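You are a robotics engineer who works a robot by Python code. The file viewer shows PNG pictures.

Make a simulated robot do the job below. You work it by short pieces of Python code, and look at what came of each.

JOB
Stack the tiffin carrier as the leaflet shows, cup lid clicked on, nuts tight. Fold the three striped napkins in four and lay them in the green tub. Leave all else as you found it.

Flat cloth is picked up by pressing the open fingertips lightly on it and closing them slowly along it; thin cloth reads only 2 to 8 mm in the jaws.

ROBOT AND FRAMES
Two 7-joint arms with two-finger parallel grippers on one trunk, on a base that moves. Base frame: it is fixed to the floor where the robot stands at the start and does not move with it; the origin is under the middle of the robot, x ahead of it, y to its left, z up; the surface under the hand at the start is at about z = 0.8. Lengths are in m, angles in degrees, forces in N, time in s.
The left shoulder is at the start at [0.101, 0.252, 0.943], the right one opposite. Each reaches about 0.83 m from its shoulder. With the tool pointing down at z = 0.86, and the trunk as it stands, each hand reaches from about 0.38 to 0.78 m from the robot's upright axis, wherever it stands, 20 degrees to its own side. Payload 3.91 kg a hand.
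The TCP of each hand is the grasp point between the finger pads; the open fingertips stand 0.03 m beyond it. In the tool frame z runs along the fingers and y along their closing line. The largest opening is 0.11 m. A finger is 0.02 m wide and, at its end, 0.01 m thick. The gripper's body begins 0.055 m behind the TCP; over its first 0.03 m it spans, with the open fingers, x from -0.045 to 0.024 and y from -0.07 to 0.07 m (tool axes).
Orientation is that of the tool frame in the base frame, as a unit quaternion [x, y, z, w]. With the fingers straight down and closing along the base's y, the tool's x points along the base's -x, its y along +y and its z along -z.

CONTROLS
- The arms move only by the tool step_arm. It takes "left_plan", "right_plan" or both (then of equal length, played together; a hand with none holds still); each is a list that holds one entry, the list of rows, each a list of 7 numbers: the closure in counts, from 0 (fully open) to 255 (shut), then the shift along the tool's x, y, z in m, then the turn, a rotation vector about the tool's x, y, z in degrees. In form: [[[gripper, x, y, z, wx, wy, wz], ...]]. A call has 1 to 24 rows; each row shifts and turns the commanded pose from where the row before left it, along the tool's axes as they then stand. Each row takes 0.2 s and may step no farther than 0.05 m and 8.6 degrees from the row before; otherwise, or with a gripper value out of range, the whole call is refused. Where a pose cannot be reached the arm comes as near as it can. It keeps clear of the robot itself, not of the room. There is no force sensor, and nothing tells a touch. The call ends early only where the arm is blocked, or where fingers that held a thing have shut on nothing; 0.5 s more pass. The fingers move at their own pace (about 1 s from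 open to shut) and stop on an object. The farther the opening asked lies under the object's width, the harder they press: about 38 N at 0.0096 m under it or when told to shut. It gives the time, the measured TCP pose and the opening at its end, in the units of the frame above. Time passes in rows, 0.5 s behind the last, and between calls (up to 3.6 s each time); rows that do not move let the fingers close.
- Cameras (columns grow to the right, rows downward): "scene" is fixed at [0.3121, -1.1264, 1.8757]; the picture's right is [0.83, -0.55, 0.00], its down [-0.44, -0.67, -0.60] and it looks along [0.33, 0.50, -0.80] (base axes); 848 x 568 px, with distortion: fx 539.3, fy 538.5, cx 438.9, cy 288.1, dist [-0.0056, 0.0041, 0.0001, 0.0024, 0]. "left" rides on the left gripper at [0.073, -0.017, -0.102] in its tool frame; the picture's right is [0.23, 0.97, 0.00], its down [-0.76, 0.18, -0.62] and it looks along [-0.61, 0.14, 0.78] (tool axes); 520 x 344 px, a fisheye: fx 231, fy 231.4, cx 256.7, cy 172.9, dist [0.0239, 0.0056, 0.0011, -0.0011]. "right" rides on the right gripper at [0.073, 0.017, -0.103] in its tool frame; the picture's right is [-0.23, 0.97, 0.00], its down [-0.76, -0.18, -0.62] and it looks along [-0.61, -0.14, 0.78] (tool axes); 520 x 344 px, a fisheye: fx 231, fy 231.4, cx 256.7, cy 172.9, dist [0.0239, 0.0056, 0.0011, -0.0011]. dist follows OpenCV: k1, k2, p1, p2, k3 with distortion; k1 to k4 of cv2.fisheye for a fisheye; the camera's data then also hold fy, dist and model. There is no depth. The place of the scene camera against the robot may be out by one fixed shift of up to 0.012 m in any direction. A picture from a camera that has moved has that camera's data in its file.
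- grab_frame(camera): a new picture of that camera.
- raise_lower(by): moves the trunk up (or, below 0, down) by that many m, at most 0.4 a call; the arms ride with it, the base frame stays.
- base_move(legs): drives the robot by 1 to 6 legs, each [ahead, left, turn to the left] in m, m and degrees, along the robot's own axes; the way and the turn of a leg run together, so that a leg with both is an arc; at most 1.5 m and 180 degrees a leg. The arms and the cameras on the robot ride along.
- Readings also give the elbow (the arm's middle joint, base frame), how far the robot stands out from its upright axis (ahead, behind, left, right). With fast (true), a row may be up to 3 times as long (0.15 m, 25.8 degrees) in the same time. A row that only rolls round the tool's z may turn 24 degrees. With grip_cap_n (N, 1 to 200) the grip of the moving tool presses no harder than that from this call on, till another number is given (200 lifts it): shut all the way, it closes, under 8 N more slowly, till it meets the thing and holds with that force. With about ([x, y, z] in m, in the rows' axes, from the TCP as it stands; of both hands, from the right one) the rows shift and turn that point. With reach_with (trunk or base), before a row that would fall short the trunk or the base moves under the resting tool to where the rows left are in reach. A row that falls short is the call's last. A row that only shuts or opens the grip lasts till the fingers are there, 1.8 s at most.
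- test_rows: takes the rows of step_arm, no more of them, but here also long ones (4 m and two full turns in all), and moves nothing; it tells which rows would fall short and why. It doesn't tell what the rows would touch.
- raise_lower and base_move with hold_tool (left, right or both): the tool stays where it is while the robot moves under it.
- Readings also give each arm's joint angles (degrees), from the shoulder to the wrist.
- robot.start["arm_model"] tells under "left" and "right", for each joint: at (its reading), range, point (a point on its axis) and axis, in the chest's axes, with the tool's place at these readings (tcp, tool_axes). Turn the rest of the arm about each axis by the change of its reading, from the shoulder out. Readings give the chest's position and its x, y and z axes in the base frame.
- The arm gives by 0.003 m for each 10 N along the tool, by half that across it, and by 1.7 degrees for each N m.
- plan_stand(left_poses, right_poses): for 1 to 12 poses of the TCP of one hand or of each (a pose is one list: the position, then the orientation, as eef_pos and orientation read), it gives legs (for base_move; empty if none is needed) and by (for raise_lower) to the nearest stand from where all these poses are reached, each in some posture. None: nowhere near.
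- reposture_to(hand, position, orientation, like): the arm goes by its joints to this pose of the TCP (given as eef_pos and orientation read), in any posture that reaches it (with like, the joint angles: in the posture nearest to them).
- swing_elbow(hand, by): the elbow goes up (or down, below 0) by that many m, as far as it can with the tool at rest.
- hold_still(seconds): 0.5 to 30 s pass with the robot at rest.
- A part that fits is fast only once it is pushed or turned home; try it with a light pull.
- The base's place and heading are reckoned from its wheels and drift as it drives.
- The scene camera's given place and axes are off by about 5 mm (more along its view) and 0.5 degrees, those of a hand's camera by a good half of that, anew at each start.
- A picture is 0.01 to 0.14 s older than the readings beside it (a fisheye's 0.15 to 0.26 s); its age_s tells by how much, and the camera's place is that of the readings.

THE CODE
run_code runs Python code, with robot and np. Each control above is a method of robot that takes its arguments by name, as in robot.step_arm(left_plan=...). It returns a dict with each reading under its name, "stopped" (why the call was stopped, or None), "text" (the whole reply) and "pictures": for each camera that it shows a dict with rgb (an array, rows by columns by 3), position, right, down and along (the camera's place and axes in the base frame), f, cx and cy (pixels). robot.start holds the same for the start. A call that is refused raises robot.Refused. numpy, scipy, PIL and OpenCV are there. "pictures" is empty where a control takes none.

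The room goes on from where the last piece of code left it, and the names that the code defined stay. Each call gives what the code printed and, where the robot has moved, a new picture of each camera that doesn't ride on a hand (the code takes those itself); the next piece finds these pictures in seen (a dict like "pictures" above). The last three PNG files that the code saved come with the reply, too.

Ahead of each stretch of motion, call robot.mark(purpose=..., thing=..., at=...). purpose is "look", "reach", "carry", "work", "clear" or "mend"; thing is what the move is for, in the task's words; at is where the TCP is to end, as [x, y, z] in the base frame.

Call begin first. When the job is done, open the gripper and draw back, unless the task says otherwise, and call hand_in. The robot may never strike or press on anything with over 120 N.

Request:
begin()

```text
The code runs in /workdir/runs/start0.
clock: 0.0
left_eef_pos: [0.4948, 0.3049, 1.0287]
left_orientation: [0.001, 1.0, 0.0, 0.004]
left_gripper_width: 0.1098
left_joint angles: [163.3, 50.7, -89.1, 93.4, 114.8, -115.2, 48.3]
left_elbow: [0.2931, 0.4911, 1.0752]
right_eef_pos: [0.5142, -0.1745, 0.9649]
right_orientation: [-0.003, 1.0, 0.001, -0.002]
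right_gripper_width: 0.1098
right_joint angles: [157.0, 36.4, -91.5, 96.4, 114.8, -102.4, 62.1]
right_elbow: [0.3531, -0.4252, 1.0771]
trunk travel left (down, up): [-0.202, 0.312]
robot x, y, heading: [0.0035, -0.0003, -0.0]
stands out: [0.56, 0.32, 0.56, 0.49]
chest position: [0.0853, 0.0, 0.9551]
chest axes: [[0.7787, 0.0, -0.6274], [0.0, 1.0, 0.0], [0.6274, 0.0, 0.7787]]
at 0 s; pictures: scene
```

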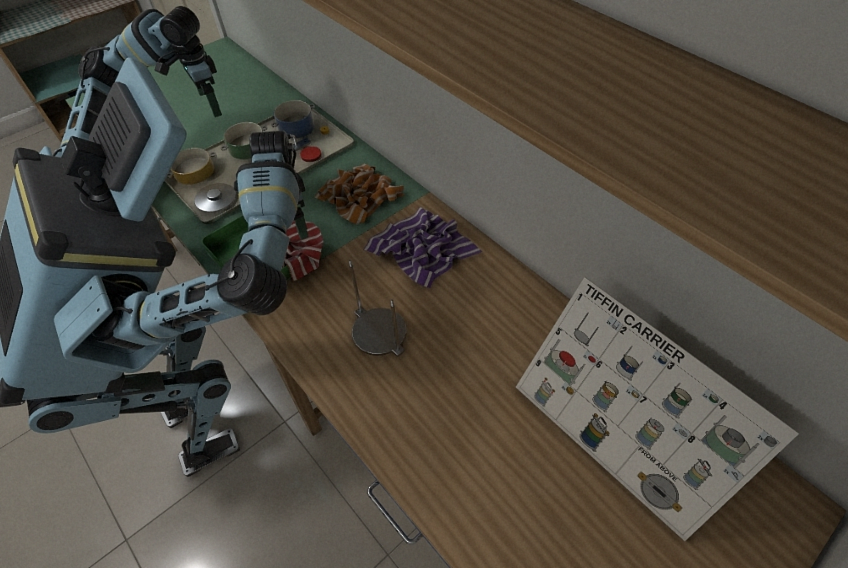

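```python
import os, cv2, json
from PIL import Image
print(os.getcwd())
print({k:(v if k not in('pictures',) else None) for k,v in robot.start.items()})
P={}
for c in ['scene','left','right']:
    r=robot.grab_frame(camera=c)
    P[c]=r['pictures'][c]
    print(c,{k:v for k,v in P[c].items() if k!='rgb'})
def save(name,rgb,box=None,s=1):
    im=Image.fromarray(np.asarray(rgb).astype(np.uint8))
    if box: im=im.crop(box)
    if s!=1: im=im.resize((int(im.width*s),int(im.height*s)),Image.LANCZOS)
    im.save(name)
save('a.png',P['scene']['rgb'],(500,265,810,550),4)
save('b.png',P['left']['rgb'],None,2)
save('c.png',P['right']['rgb'],None,2)
```

```text
/workdir/runs/start0
{'stopped': None, 'text': 'clock: 0.0\nleft_eef_pos: [0.4948, 0.3049, 1.0287]\nleft_orientation: [0.001, 1.0, 0.0, 0.004]\nleft_gripper_width: 0.1098\nleft_joint angles: [163.3, 50.7, -89.1, 93.4, 114.8, -115.2, 48.3]\nleft_elbow: [0.2931, 0.4911, 1.0752]\nright_eef_pos: [0.5142, -0.1745, 0.9649]\nright_orientation: [-0.003, 1.0, 0.001, -0.002]\nright_gripper_width: 0.1098\nright_joint angles: [157.0, 36.4, -91.5, 96.4, 114.8, -102.4, 62.1]\nright_elbow: [0.3531, -0.4252, 1.0771]\ntrunk travel left (down, up): [-0.202, 0.312]\nrobot x, y, heading: [0.0035, -0.0003, -0.0]\nstands out: [0.56, 0.32, 0.56, 0.49]\nchest position: [0.0853, 0.0, 0.9551]\nchest axes: [[0.7787, 0.0, -0.6274], [0.0, 1.0, 0.0], [0.6274, 0.0, 0.7787]]', 'clock': 0.0, 'left_eef_pos': [0.4948, 0.3049, 1.0287], 'left_orientation': [0.001, 1.0, 0.0, 0.004], 'left_gripper_width': 0.1098, 'left_joint angles': [163.3, 50.7, -89.1, 93.4, 114.8, -115.2, 48.3], 'left_elbow': [0.2931, 0.4911, 1.0752], 'right_eef_pos': [0.5142, -0.1745, 0.9649], 'right_orientation': [-0.003, 1.0, 0.001, -0.002], 'right_gripper_width': 0.1098, 'right_joint angles':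 [157.0, 36.4, -91.5, 96.4, 114.8, -102.4, 62.1], 'right_elbow': [0.3531, -0.4252, 1.0771], 'trunk travel left (down, up)': [-0.202, 0.312], 'robot x, y, heading': [0.0035, -0.0003, -0.0], 'stands out': [0.56, 0.32, 0.56, 0.49], 'chest position': [0.0853, 0.0, 0.9551], 'chest axes': [[0.7787, 0.0, -0.6274], [0.0, 1.0, 0.0], [0.6274, 0.0, 0.7787]], 'pictures': None, 'arm_model': {'left': {'at': [163.31, 50.75, -89.05, 93.4, 114.77, -115.17, 48.33], 'range': [[-66.0, 170.0], [-23.0, 147.0], [-147.0, 147.0], [2.0, 144.0], [-164.0, 164.0], [-115.0, 115.0], [-172.0, 172.0]], 'point': [[0.02, 0.182, 0.0], [0.02, 0.252, 0.0], [0.0381, 0.3293, 0.0605], [0.0867, 0.4907, 0.2241], [0.1117, 0.4462, 0.3133], [0.1525, 0.3047, 0.4614], [0.1873, 0.3047, 0.4189]], 'axis': [[0.0, -1.0, 0.0], [-0.9579, 0.0, 0.2872], [-0.1817, -0.7744, -0.6061], [0.9614, -0.0105, -0.2749], [-0.1954, 0.6775, -0.7091], [-0.5786, -0.6634, -0.4744], [-0.6335, -0.0007, 0.7737]], 'slides': [False, False, False, False, False, False, False], 'tcp': [0.2729, 0.3048, 0.3144], 'tool_axes': [[-0.7737, 0.0019, -0.6335], [0.001, 1.0, 0.0017], [0.6335, 0.0007, -0.7737]]}, 'right': {'at': [157.05, 36.42, -91.45, 96.36, 114.83, -102.44, 62.11], 'range': [[-66.0, 170.0], [-23.0, 147.0], [-147.0, 147.0], [2.0, 144.0], [-164.0, 164.0], [-115.0, 115.0], [-172.0, 172.0]], 'point': [[0.02, -0.182, 0.0], [0.02, -0.252, 0.0], [0.0513, -0.3113, 0.074], [0.1321, -0.4255, 0.2627], [0.1638, -0.3554, 0.3309], [0.2094, -0.1747, 0.4252], [0.2437, -0.1746, 0.3822]], 'axis': [[0.0, -1.0, 0.0], [0.9208, 0.0, -0.39], [0.3138, -0.5937, 0.741], [-0.9147, 0.0204, 0.4037], [0.2185, 0.8652, 0.4513], [0.6928, -0.4632, 0.5527], [0.6241, 0.001, -0.7813]], 'slides': [False, False, False, False, False, False, False], 'tcp': [0.328, -0.1745, 0.2767], 'tool_axes':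 [[-0.7813, -0.0051, -0.6241], [-0.0046, 1.0, -0.0024], [0.6241, 0.001, -0.7813]]}}}
scene {'position': array([ 0.3121, -1.1264,  1.8757]), 'right': array([ 0.8342, -0.5514,  0.    ]), 'down': array([-0.4401, -0.6657, -0.6026]), 'along': array([ 0.3323,  0.5027, -0.798 ]), 'f': 539.3, 'cx': 438.9, 'cy': 288.1, 'fy': 538.5, 'dist': array([-0.0056,  0.0041,  0.0001,  0.0024,  0.    ]), 'model': 'radial', 'age_s': 0.089}
left {'position': array([0.4201, 0.2882, 1.1308]), 'right': array([-0.2247,  0.9745, -0.0016]), 'down': array([0.7565, 0.1754, 0.63  ]), 'along': array([ 0.6142,  0.1403, -0.7765]), 'f': 231.0, 'cx': 256.7, 'cy': 172.9, 'fy': 231.4, 'dist': array([ 0.0239,  0.0056,  0.0011, -0.0011]), 'model': 'fisheye', 'age_s': 0.255}
right {'position': array([ 0.4417, -0.158 ,  1.0668]), 'right': array([2.230e-01, 9.748e-01, 3.000e-04]), 'down': array([ 0.7644, -0.175 ,  0.6205]), 'along': array([ 0.6049, -0.1381, -0.7843]), 'f': 231.0, 'cx': 256.7, 'cy': 172.9, 'fy': 231.4, 'dist': array([ 0.0239,  0.0056,  0.0011, -0.0011]), 'model': 'fisheye', 'age_s': 0.231}
at 0 s; pictures: a.png, b.png, c.png
```

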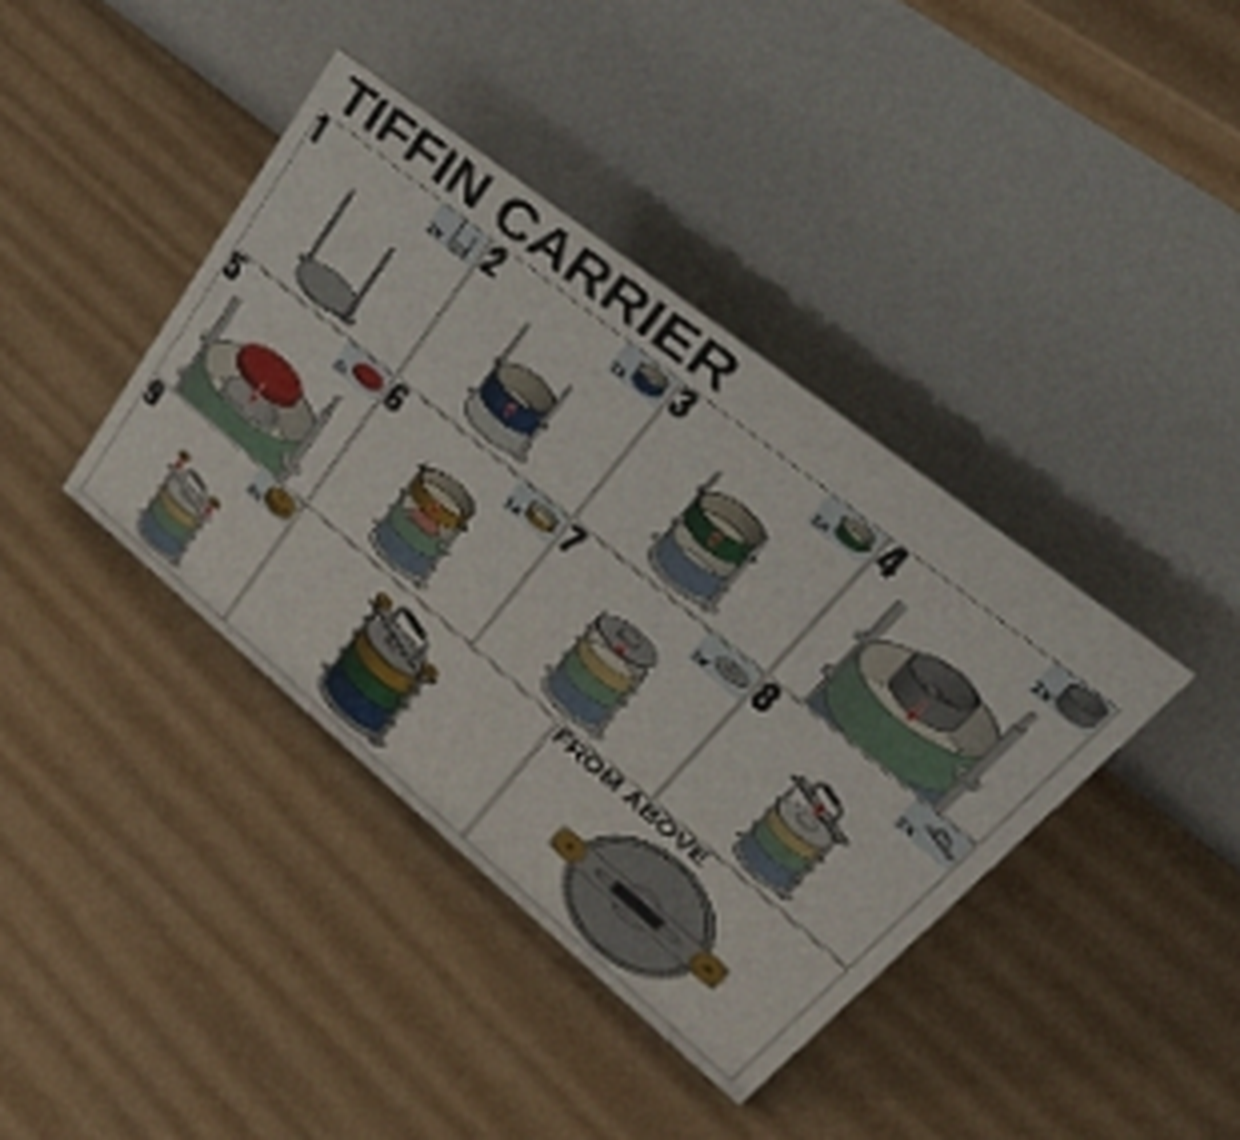

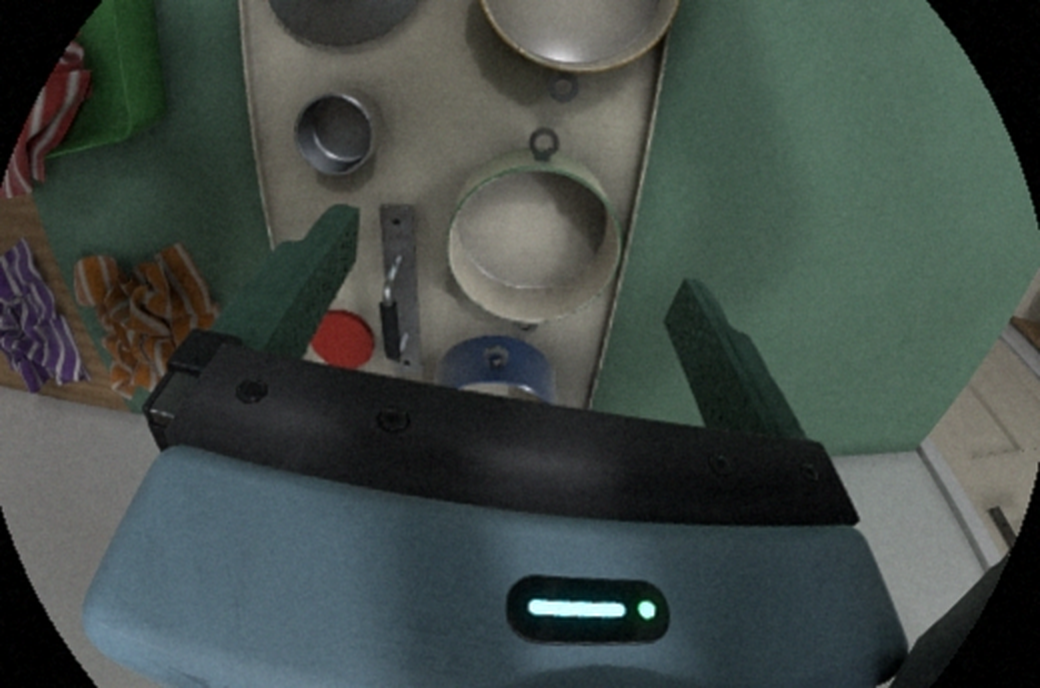

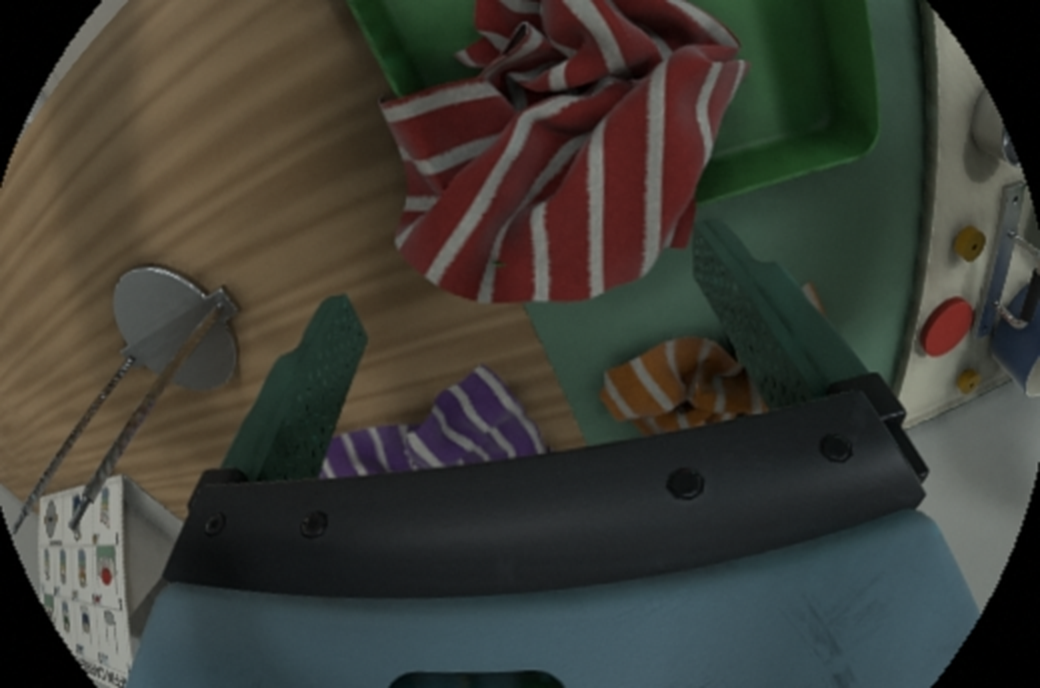

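```python
S0=P['scene']
fr=[robot.grab_frame(camera='scene')['pictures']['scene']['rgb'].astype(float) for i in range(6)]
print([np.abs(f-fr[0]).mean() for f in fr])
avg=np.mean(fr,0)
src=np.float32([[584.2,277.5],[798.5,434],[685.5,541],[515.8,387]])
W,H=1500,1100
M=cv2.getPerspectiveTransform(src,np.float32([[0,0],[W,0],[W,H],[0,H]]))
w=cv2.warpPerspective(np.clip(avg*1.7,0,255).astype(np.uint8),M,(W,H),flags=cv2.INTER_CUBIC)
save('a.png',w)
save('b.png',np.clip(avg*1.5,0,255),(140,70,400,260),5)
save('c.png',np.clip(avg*1.5,0,255),(190,150,500,380),4)
```

```text
[np.float64(0.0), np.float64(2.0778993932146337), np.float64(2.076412187749136), np.float64(2.074745050491629), np.float64(2.0806468132695546), np.float64(2.0769568274426433)]
at 0 s; pictures: a.png, b.png, c.png
```

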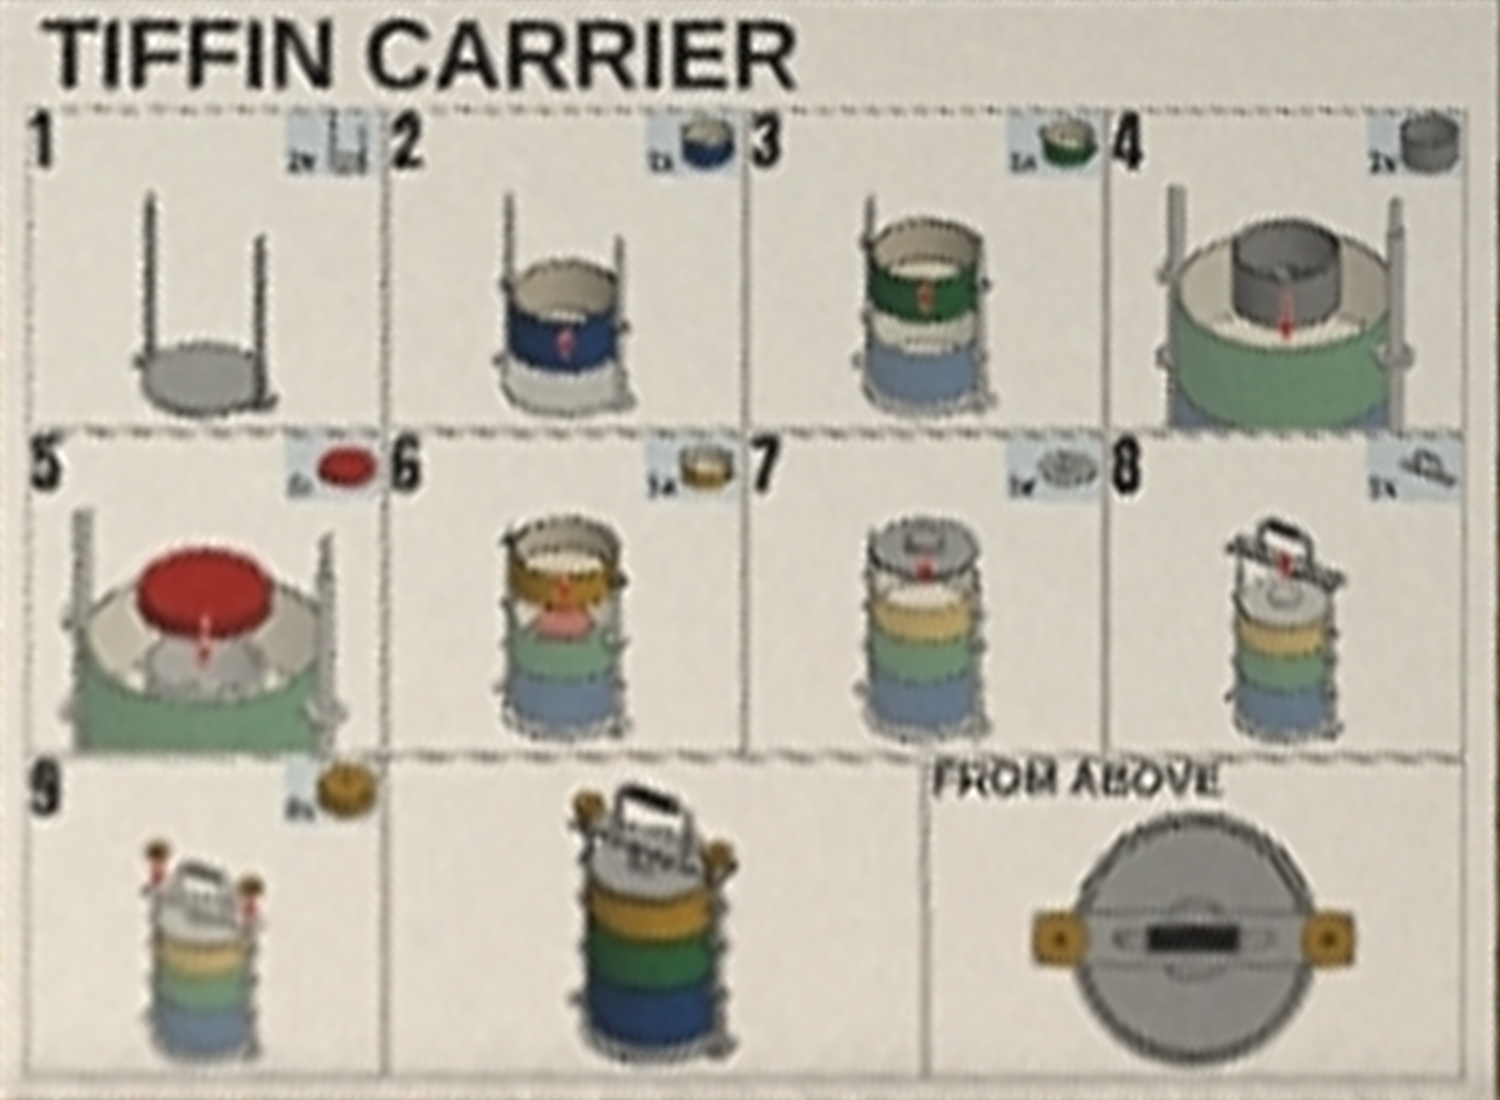

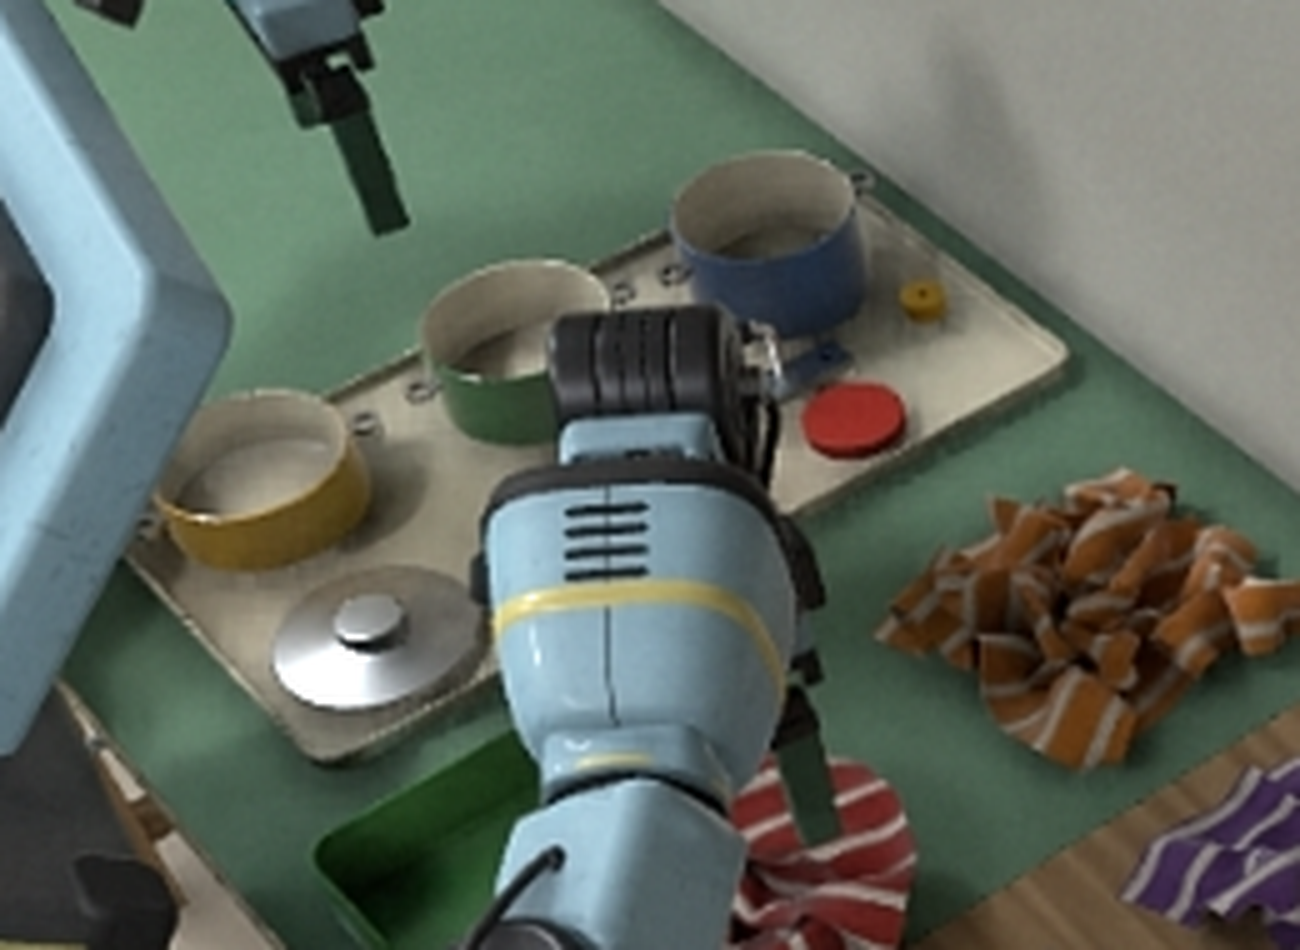

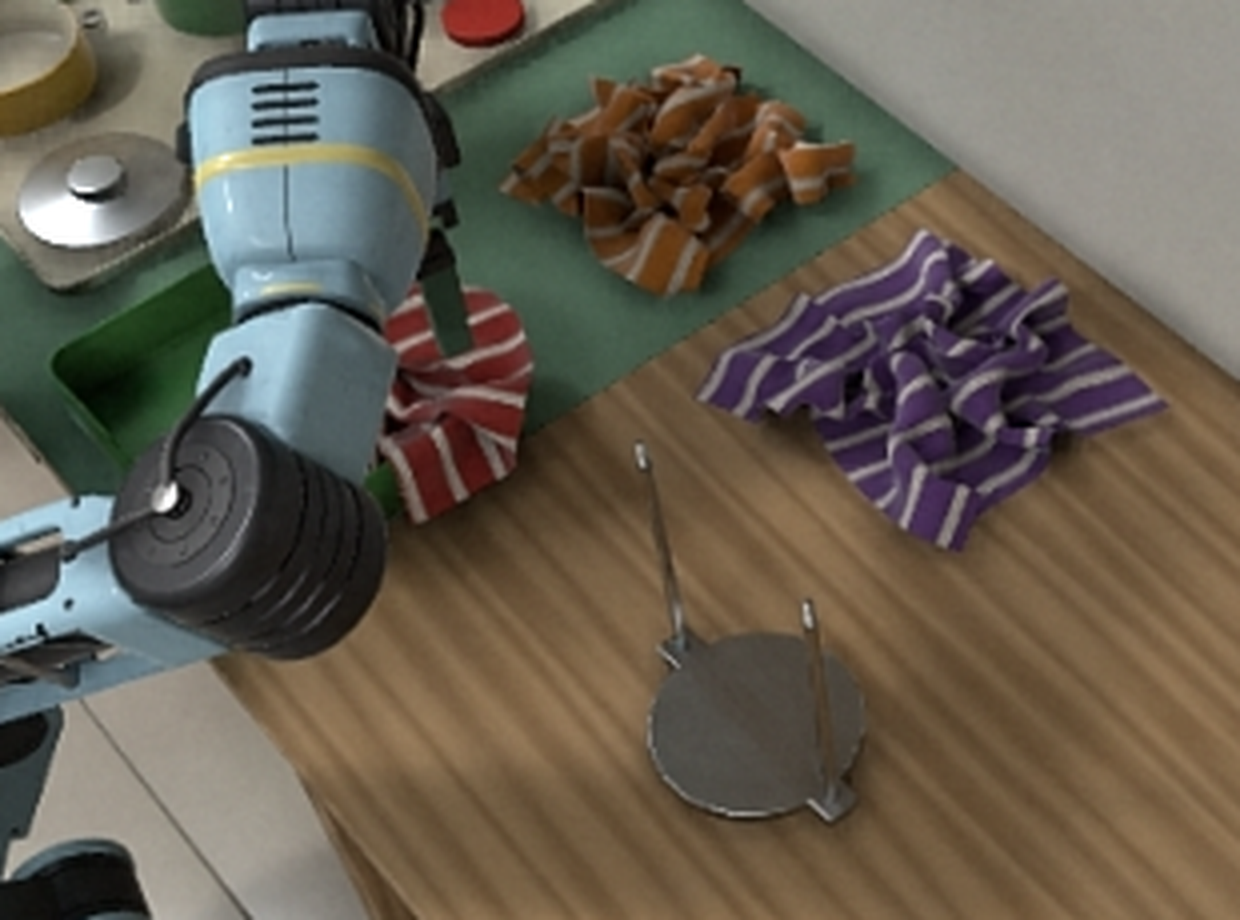

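```python
lib = r'''
import numpy as np, cv2
from PIL import Image, ImageDraw
from scipy.spatial.transform import Rotation as Rot, Slerp
def save(name,rgb,box=None,s=1):
    im=Image.fromarray(np.clip(np.asarray(rgb),0,255).astype(np.uint8))
    if box: im=im.crop(box)
    if s!=1: im=im.resize((int(im.width*s),int(im.height*s)),Image.BICUBIC)
    im.save(name)
def camR(c):
    A=np.array([c['right'],c['down'],c['along']],float)
    U,_,Vt=np.linalg.svd(A); return U@Vt
def proj(c,X):
    X=np.asarray(X,float); sh=X.shape[:-1]; X=X.reshape(-1,3)
    p=(X-c['position'])@camR(c).T
    d=c['dist']
    if c['model']=='fisheye':
        r=np.hypot(p[:,0],p[:,1])+1e-12; th=np.arctan2(r,p[:,2])
        thd=th*(1+d[0]*th**2+d[1]*th**4+d[2]*th**6+d[3]*th**8)
        x=p[:,0]/r*thd; y=p[:,1]/r*thd
    else:
        a=p[:,0]/p[:,2]; b=p[:,1]/p[:,2]; r2=a*a+b*b
        k=1+d[0]*r2+d[1]*r2**2+d[4]*r2**3
        x=a*k+2*d[2]*a*b+d[3]*(r2+2*a*a); y=b*k+d[2]*(r2+2*b*b)+2*d[3]*a*b
    return np.stack([x*c['f']+c['cx'],y*c['fy']+c['cy']],-1).reshape(sh+(2,))
def ray(c,uv):
    uv=np.asarray(uv,float); sh=uv.shape[:-1]; uv=uv.reshape(-1,2)
    x=(uv[:,0]-c['cx'])/c['f']; y=(uv[:,1]-c['cy'])/c['fy']; d=c['dist']
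    if c['model']=='fisheye':
        thd=np.hypot(x,y)+1e-12; th=thd.copy()
        for i in range(30): th=thd/(1+d[0]*th**2+d[1]*th**4+d[2]*th**6+d[3]*th**8)
        v=np.stack([x/thd*np.sin(th),y/thd*np.sin(th),np.cos(th)],-1)
    else:
        a=x.copy(); b=y.copy()
        for i in range(20):
            r2=a*a+b*b; k=1+d[0]*r2+d[1]*r2**2+d[4]*r2**3
            a,b=(x-2*d[2]*a*b-d[3]*(r2+2*a*a))/k,(y-d[2]*(r2+2*b*b)-2*d[3]*a*b)/k
        v=np.stack([a,b,np.ones_like(a)],-1); v/=np.linalg.norm(v,axis=1)[:,None]
    return (v@camR(c)).reshape(sh+(3,))
def onz(c,uv,z):
    v=ray(c,uv); t=(z-c['position'][2])/v[...,2]
    return c['position']+v*np.asarray(t)[...,None]
def tri(obs):
    A=np.zeros((3,3)); b=np.zeros(3)
    for c,uv in obs:
        v=ray(c,uv); M=np.eye(3)-np.outer(v,v); w=1.0
        A+=M*w; b+=M@c['position']*w
    X=np.linalg.solve(A,b)
    return X,[np.round(proj(c,X)-uv,1) for c,uv in obs]
def topdown(c,xr,yr,z,res=0.001,grid=0.05,gain=1.0,rgb=None,pts=None):
    # picture: up=+x, left=+y
    xs=np.arange(xr[1],xr[0],-res); ys=np.arange(yr[1],yr[0],-res)
    X,Y=np.meshgrid(xs,ys,indexing='ij')
    uv=proj(c,np.stack([X,Y,np.full_like(X,z)],-1)).astype(np.float32)
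    src=np.asarray(c['rgb'] if rgb is None else rgb,np.float32)
    im=np.clip(cv2.remap(src,uv[...,0],uv[...,1],cv2.INTER_CUBIC)*gain,0,255).astype(np.uint8)
    im=np.ascontiguousarray(im)
    if grid:
        ov=im.copy()
        for x in np.arange(np.ceil(xr[0]/grid)*grid,xr[1],grid):
            r=int(round((xr[1]-x)/res)); cv2.line(ov,(0,r),(im.shape[1],r),(255,255,0),1)
        for y in np.arange(np.ceil(yr[0]/grid)*grid,yr[1],grid):
            k=int(round((yr[1]-y)/res)); cv2.line(ov,(k,0),(k,im.shape[0]),(255,255,0),1)
        im=cv2.addWeighted(ov,0.25,im,0.75,0)
        for x in np.arange(np.ceil(xr[0]/grid)*grid,xr[1],grid):
            r=int(round((xr[1]-x)/res)); cv2.putText(im,'%.2f'%x,(2,r-2),0,0.45,(0,255,255),1)
        for y in np.arange(np.ceil(yr[0]/grid)*grid,yr[1],grid):
            k=int(round((yr[1]-y)/res)); cv2.putText(im,'%.2f'%y,(k+2,14),0,0.45,(0,255,255),1)
    if pts is not None:
        for p in pts:
            cv2.drawMarker(im,(int(round((yr[1]-p[1])/res)),int(round((xr[1]-p[0])/res))),(255,0,255),cv2.MARKER_CROSS,12,1)
    return im
def zoom(c,box,s,gain=1.0,pts=None,step=10,curves=None):
    # enlarged crop with pixel ticks; pts are 3D points
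    x0,y0,x1,y1=box
    M=np.float32([[s,0,-x0*s],[0,s,-y0*s]])
    im=np.clip(cv2.warpAffine(np.asarray(c['rgb'],np.float32),M,(int((x1-x0)*s),int((y1-y0)*s)),flags=cv2.INTER_CUBIC)*gain,0,255).astype(np.uint8)
    im=np.ascontiguousarray(im)
    for x in range(int(np.ceil(x0/step)*step),x1,step):
        k=int((x-x0)*s); cv2.line(im,(k,0),(k,8),(0,255,255),1); cv2.putText(im,str(x),(k+2,20),0,0.4,(0,255,255),1)
    for y in range(int(np.ceil(y0/step)*step),y1,step):
        k=int((y-y0)*s); cv2.line(im,(0,k),(8,k),(0,255,255),1); cv2.putText(im,str(y),(10,k+4),0,0.4,(0,255,255),1)
    if pts is not None:
        for uv in proj(c,np.array(pts)).reshape(-1,2):
            cv2.drawMarker(im,(int(round((uv[0]-x0)*s)),int(round((uv[1]-y0)*s))),(255,0,255),cv2.MARKER_CROSS,12,1)
    if curves is not None:
        for cu in curves:
            for uv in proj(c,np.array(cu)).reshape(-1,2):
                cv2.circle(im,(int(round((uv[0]-x0)*s)),int(round((uv[1]-y0)*s))),1,(255,0,255),-1)
    return im
def circ(c,r,n=60):
    t=np.linspace(0,2*np.pi,n,endpoint=False)
    return np.array(c)+r*np.stack([np.cos(t),np.sin(t),0*t],-1)
'''
open('/workdir/lib0.py','w').write(lib); exec(lib)
def grab(cam,n=6):
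    ps=[robot.grab_frame(camera=cam)['pictures'][cam] for i in range(n)]
    c=dict(ps[-1]); c['rgb']=np.mean([p['rgb'].astype(np.float32) for p in ps],0); return c
S0=grab('scene',10); L0=grab('left',10); R0=grab('right',10)
save('a.png',topdown(S0,(0.15,0.95),(-1.2,0.7),0.8,0.0012,0.1,1.5))
save('b.png',topdown(L0,(0.2,0.95),(-0.3,0.6),0.8,0.0008,0.05,1.3))
save('c.png',topdown(R0,(0.2,0.95),(-0.7,0.3),0.8,0.0008,0.05,1.5))
```

```text
at 0 s; pictures: a.png, b.png, c.png
```

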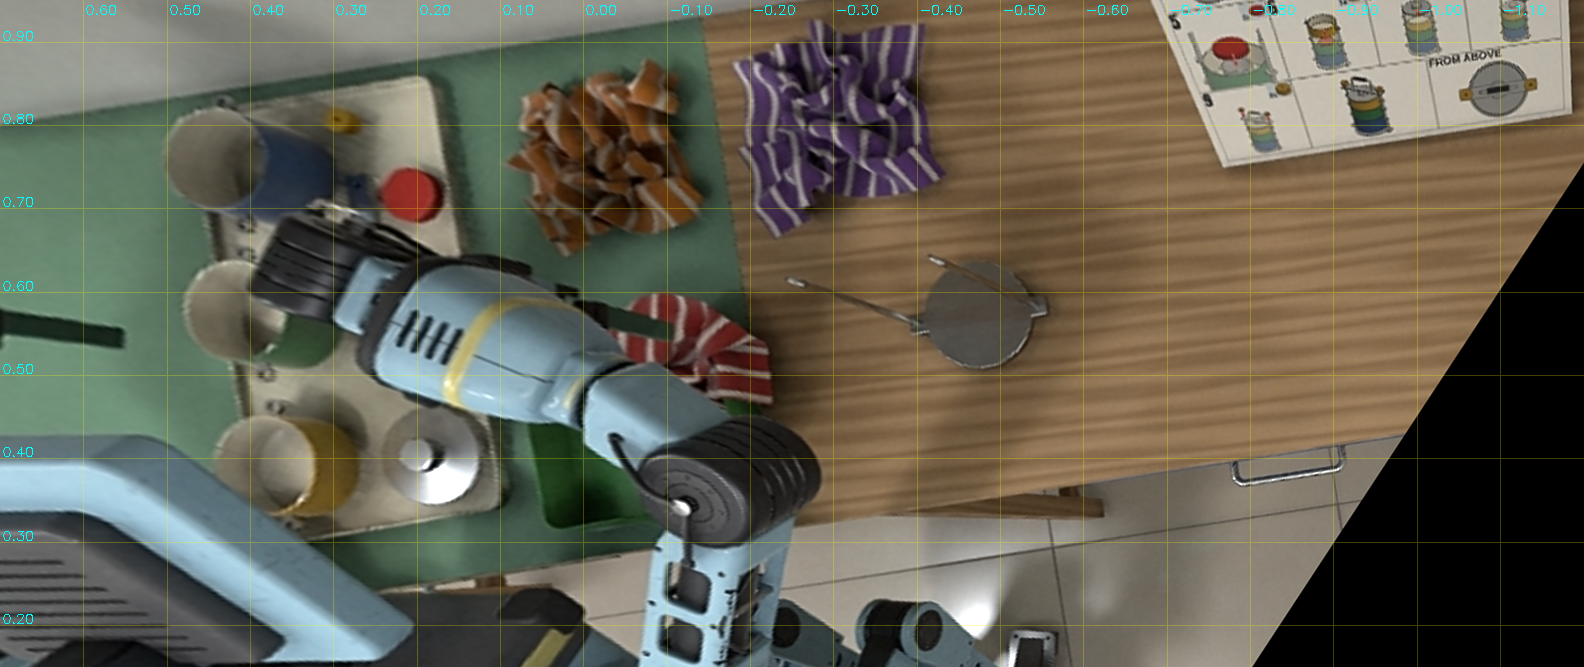

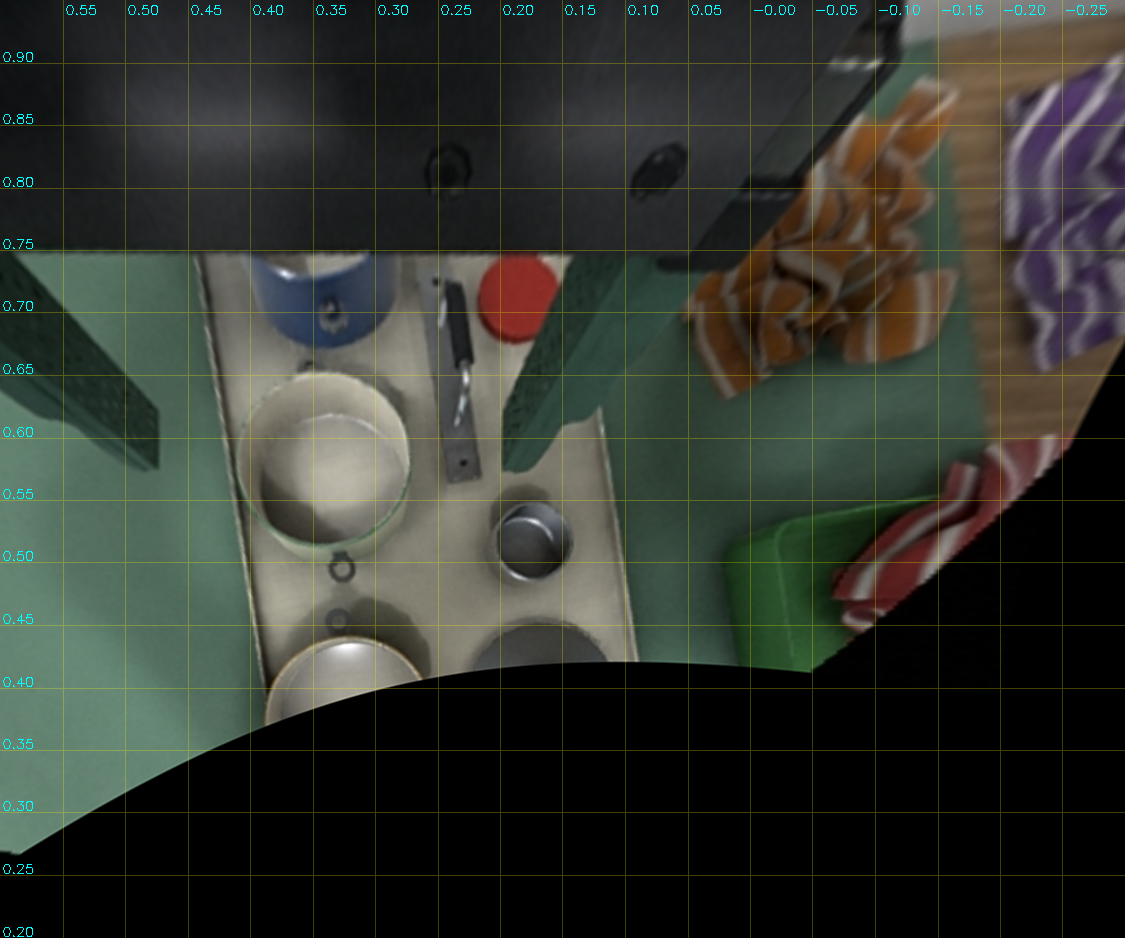

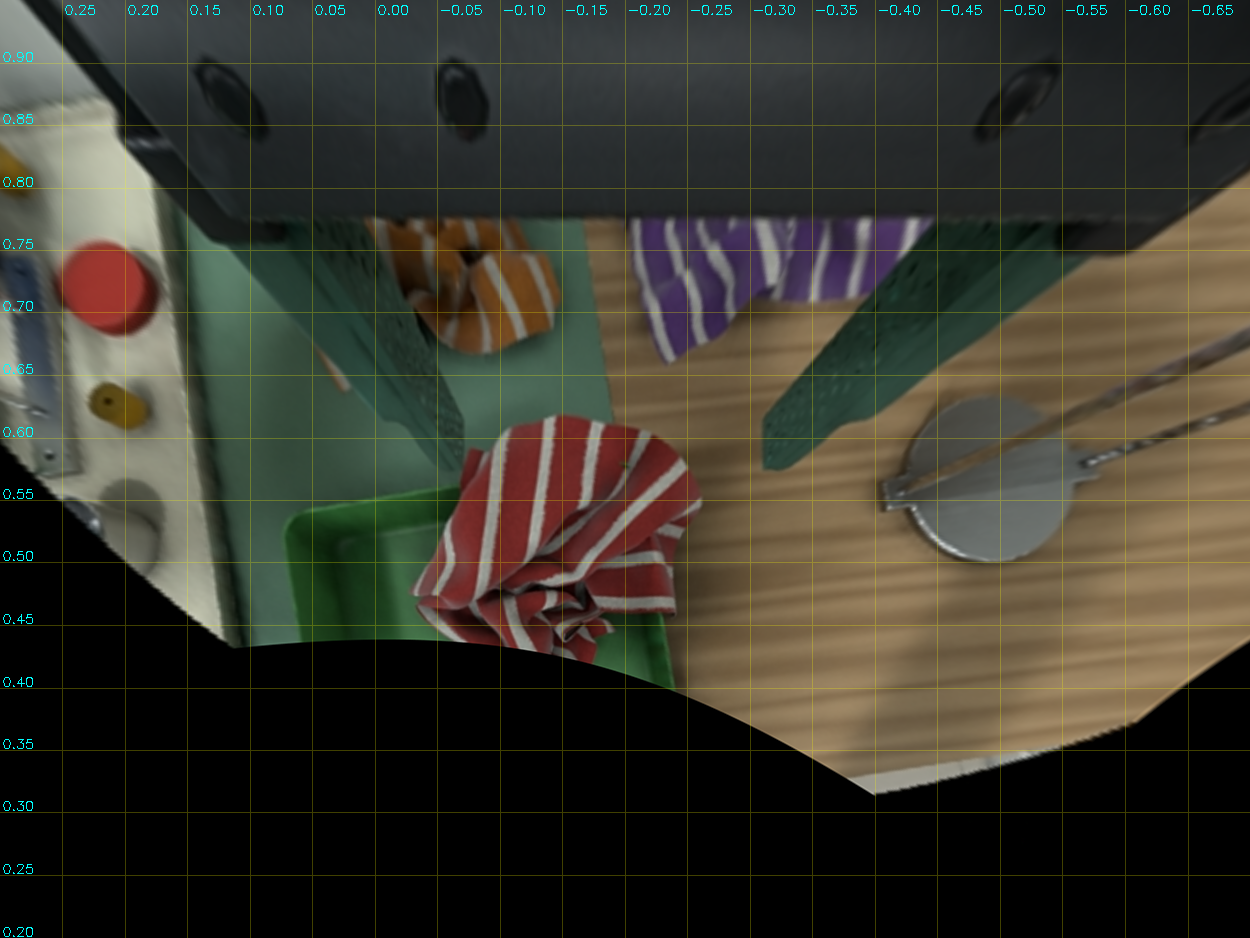

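```python
save('a.png',zoom(S0,(335,250,425,370),9,1.6))
save('b.png',zoom(R0,(0,120,130,280),7,1.6))
save('c.png',zoom(L0,(130,0,350,210),5,1.3))
for uv in [(228,38),(355,139),(430,193),(560,292),(843,512)]:
    print('back',onz(S0,uv,0.8).round(3))
for uv in [(155,210),(207,270),(245,317),(370,470),(450,565)]:
    print('front',onz(S0,uv,0.8).round(3))
def onplane(c,uv,p0,n):
    v=ray(c,uv); t=((np.array(p0)-c['position'])@n)/(v@n); return c['position']+v*t
a=onz(S0,(228,38),0.8); b=onz(S0,(843,512),0.8); d=(a-b)/np.linalg.norm(a-b); n=np.array([d[1],-d[0],0]); print(d,n,np.degrees(np.arctan2(n[1],n[0])))
for uv in [(580,0),(847,118)]:
    print('shelf back',onplane(S0,uv,a,n).round(3))
for uv in [(207,378),(208,452),(190,468),(236,440),(165,255),(170,250),(185,130),(130,220)]:
    print('robot',uv,[onplane(S0,uv,(0,y,0),np.array([0,1.,0])).round(3) for y in(-0.1,-0.15,-0.2)])
```

```text
back [0.747 1.016 0.8  ]
back [0.865 0.192 0.8  ]
back [ 0.928 -0.147  0.8  ]
back [ 1.004 -0.625  0.8  ]
back [ 1.105 -1.316  0.8  ]
front [0.244 0.224 0.8  ]
front [ 0.294 -0.071  0.8  ]
front [ 0.322 -0.264  0.8  ]
front [ 0.394 -0.752  0.8  ]
front [ 0.431 -0.982  0.8  ]
[-0.15137629  0.98847621  0.        ] [0.98847621 0.15137629 0.        ] 8.706692915778207
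shelf back [ 0.982 -0.516  1.47 ]
shelf back [ 1.045 -0.928  1.471]
robot (207, 378) [array([ 0.146, -0.1  ,  0.41 ]), array([ 0.154, -0.15 ,  0.481]), array([ 0.163, -0.2  ,  0.553])]
robot (208, 452) [array([ 0.004, -0.1  , -0.002]), array([ 0.019, -0.15 ,  0.089]), array([ 0.034, -0.2  ,  0.181])]
robot (190, 468) [array([-0.076, -0.1  , -0.041]), array([-0.057, -0.15 ,  0.052]), array([-0.038, -0.2  ,  0.145])]
robot (236, 440) [array([ 0.101, -0.1  , -0.026]), array([ 0.112, -0.15 ,  0.067]), array([ 0.122, -0.2  ,  0.159])]
robot (165, 255) [array([ 0.23 , -0.1  ,  0.929]), array([ 0.234, -0.15 ,  0.976]), array([ 0.238, -0.2  ,  1.022])]
robot (170, 250) [array([ 0.245, -0.1  ,  0.938]), array([ 0.248, -0.15 ,  0.983]), array([ 0.251, -0.2  ,  1.029])]
robot (185, 130) [array([ 0.384, -0.1  ,  1.212]), array([ 0.38 , -0.15 ,  1.245]), array([ 0.377, -0.2  ,  1.277])]
robot (130, 220) [array([ 0.207, -0.1  ,  1.057]), array([ 0.212, -0.15 ,  1.097]), array([ 0.218, -0.2  ,  1.137])]
at 0 s; pictures: a.png, b.png, c.png
```

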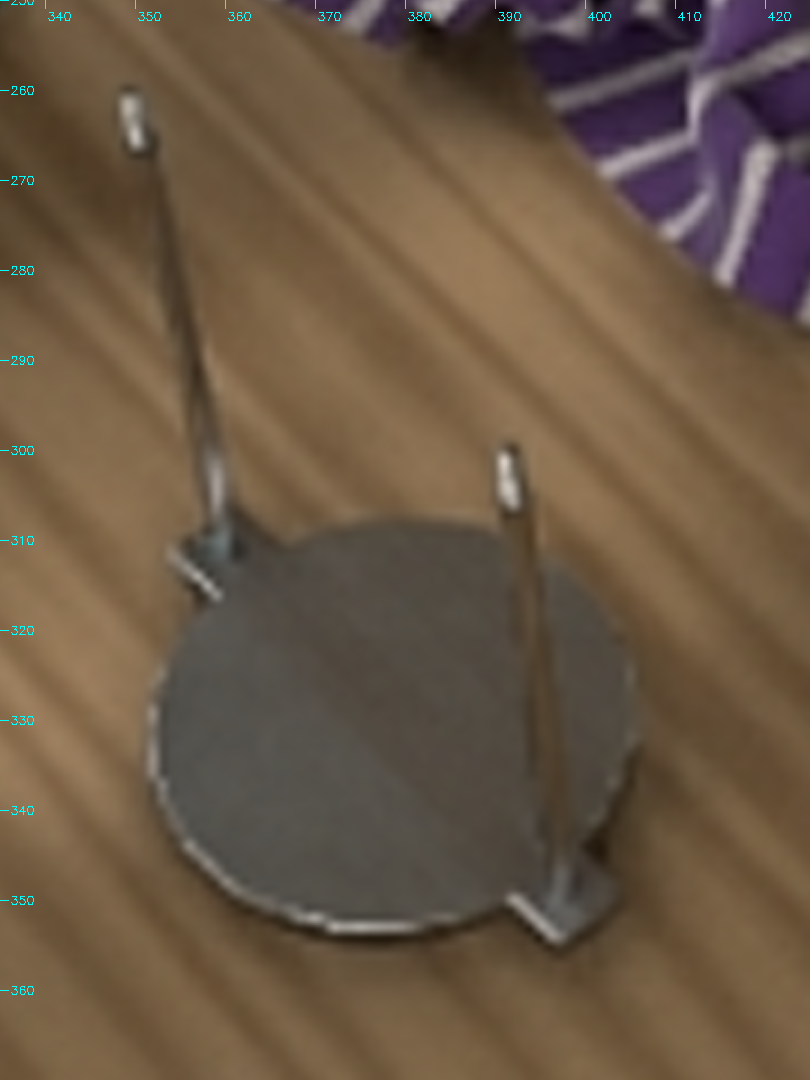

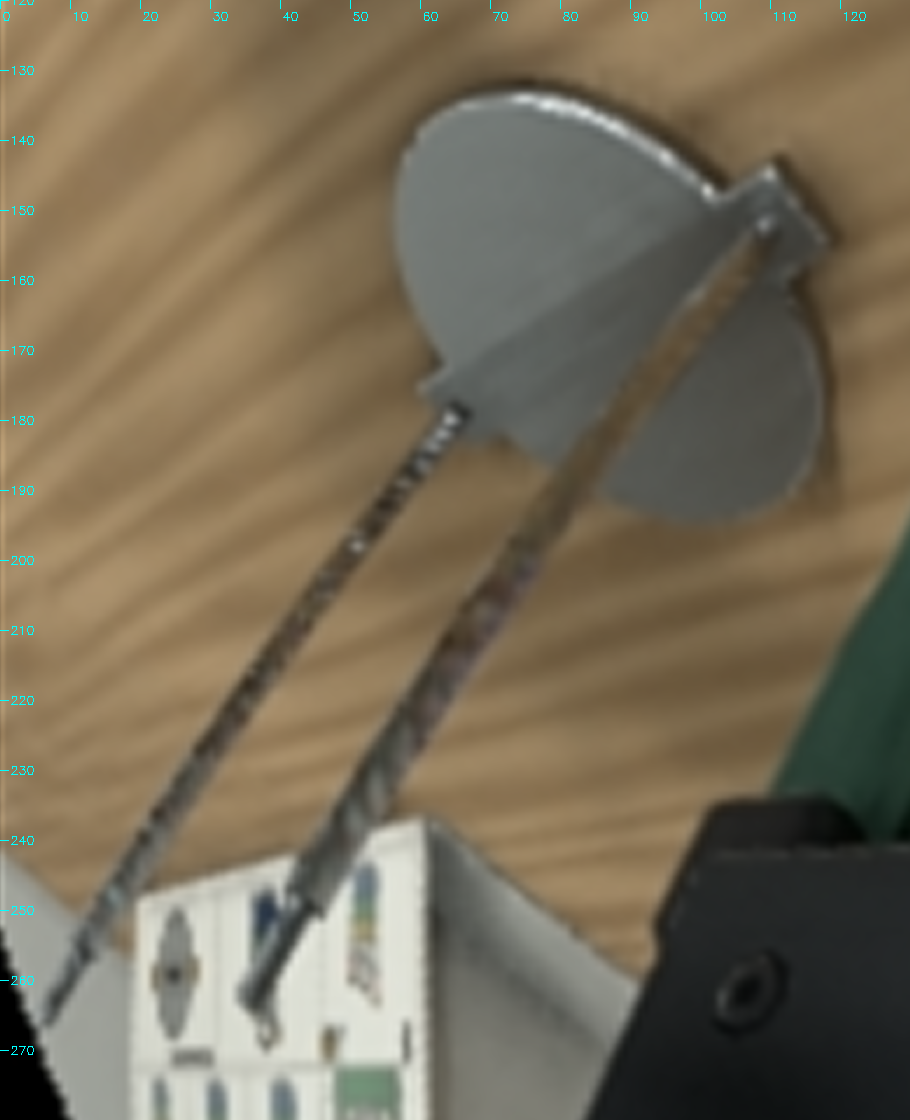

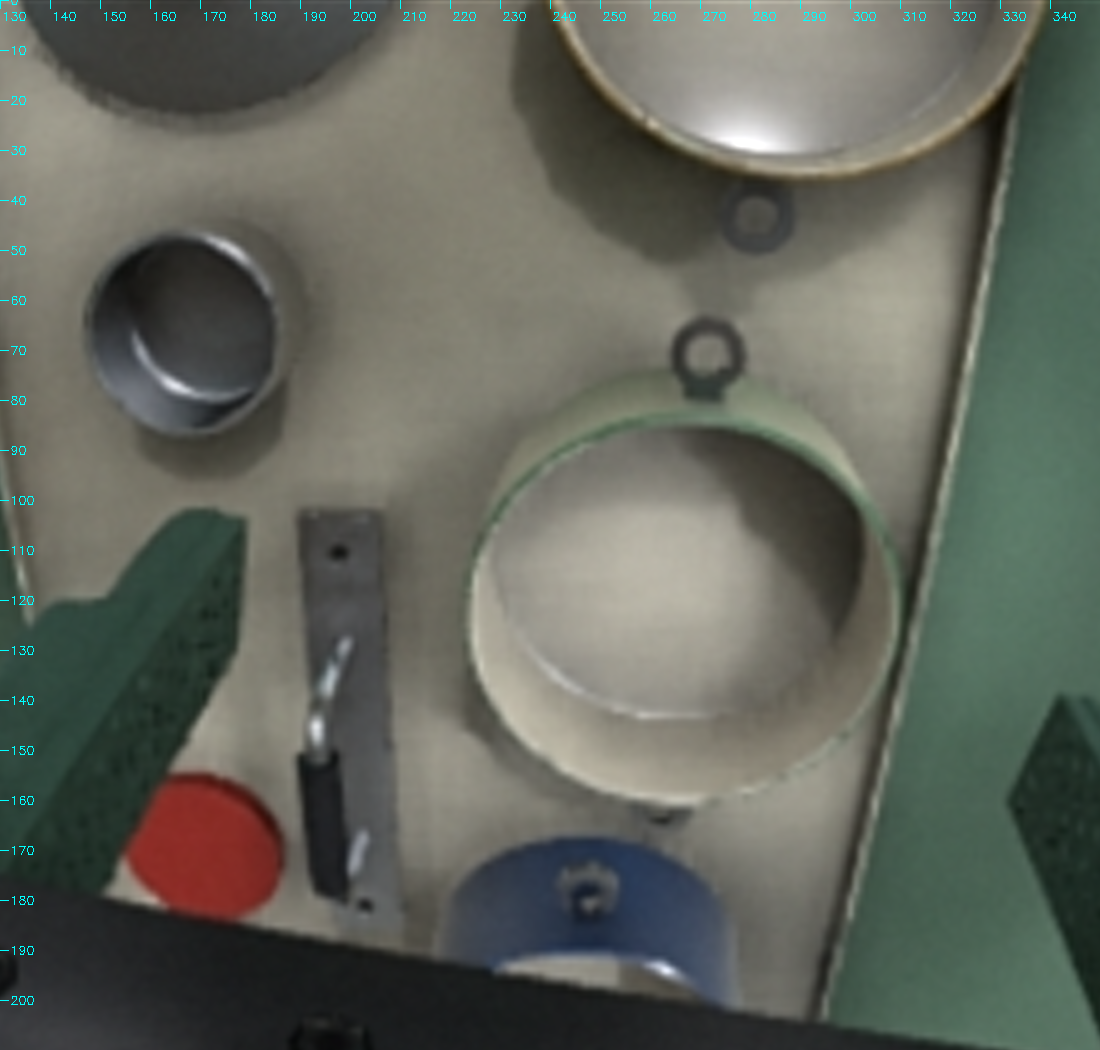

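```python
def T(name,*obs):
    X,e=tri(obs); print(name,X.round(4),e); return X
T('rodA base',(S0,(359.5,310.5)),(R0,(109.5,151.5)))
T('rodB base',(S0,(397.5,349.5)),(R0,(66,178.5)))
T('rodA top',(S0,(349.5,260.3)),(R0,(35.5,263)))
T('rodB top',(S0,(391.2,300)),(R0,(6.5,265.5)))
T('rodA sh',(S0,(350.5,266.5)),(R0,(44,249)))
T('tab A near',(S0,(353.5,311)),(R0,(110.5,143.5)))
T('redlid',(S0,(311,153.2)),(L0,(170.5,169.8)),(R0,(473,163)))
T('green ear near',(S0,(224.3,148.3)),(L0,(271.5,70.7)))
T('yellow ear far',(S0,(213,154.8)),(L0,(281.3,43)))
T('blue ear near',(S0,(275,125)),(L0,(247.7,178)))
T('bar hole far',(S0,(305.2,141)),(L0,(203,181)))
save('a.png',zoom(S0,(160,90,360,230),6.5,1.6))
save('b.png',zoom(R0,(440,20,520,220),6,1.6))
```

```text
rodA base [ 0.5545 -0.4087  0.8118] [array([-1.4,  1.2]), array([1.2, 2.7])]
rodB base [ 0.5769 -0.5507  0.8104] [array([-1. ,  0.9]), array([0.7, 1.4])]
rodA top [ 0.5563 -0.4128  1.0035] [array([-0.6,  0.8]), array([1.1, 1.9])]
rodB top [ 0.5772 -0.5503  1.0031] [array([-0.7,  1. ]), array([0.9, 1.5])]
rodA sh [ 0.5562 -0.4131  0.9844] [array([-0.4,  0.5]), array([0.6, 1.1])]
tab A near [ 0.5429 -0.4003  0.8096] [array([-1.2,  1. ]), array([1. , 2.3])]
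redlid [0.7071 0.191  0.8116] [array([-2. ,  0.9]), array([0.7, 2.6]), array([-2.,  1.])]
green ear near [0.491  0.3223 0.8385] [array([-1.3,  0.9]), array([-0.7,  3.6])]
yellow ear far [0.4539 0.3258 0.8294] [array([-1.4,  0.6]), array([-1. ,  3.2])]
blue ear near [0.6622 0.329  0.8475] [array([-0.5,  1.1]), array([0.2, 2.2])]
bar hole far [0.7211 0.2533 0.8098] [array([-0.5,  1.2]), array([0.2, 2.1])]
at 0 s; pictures: a.png, b.png
```

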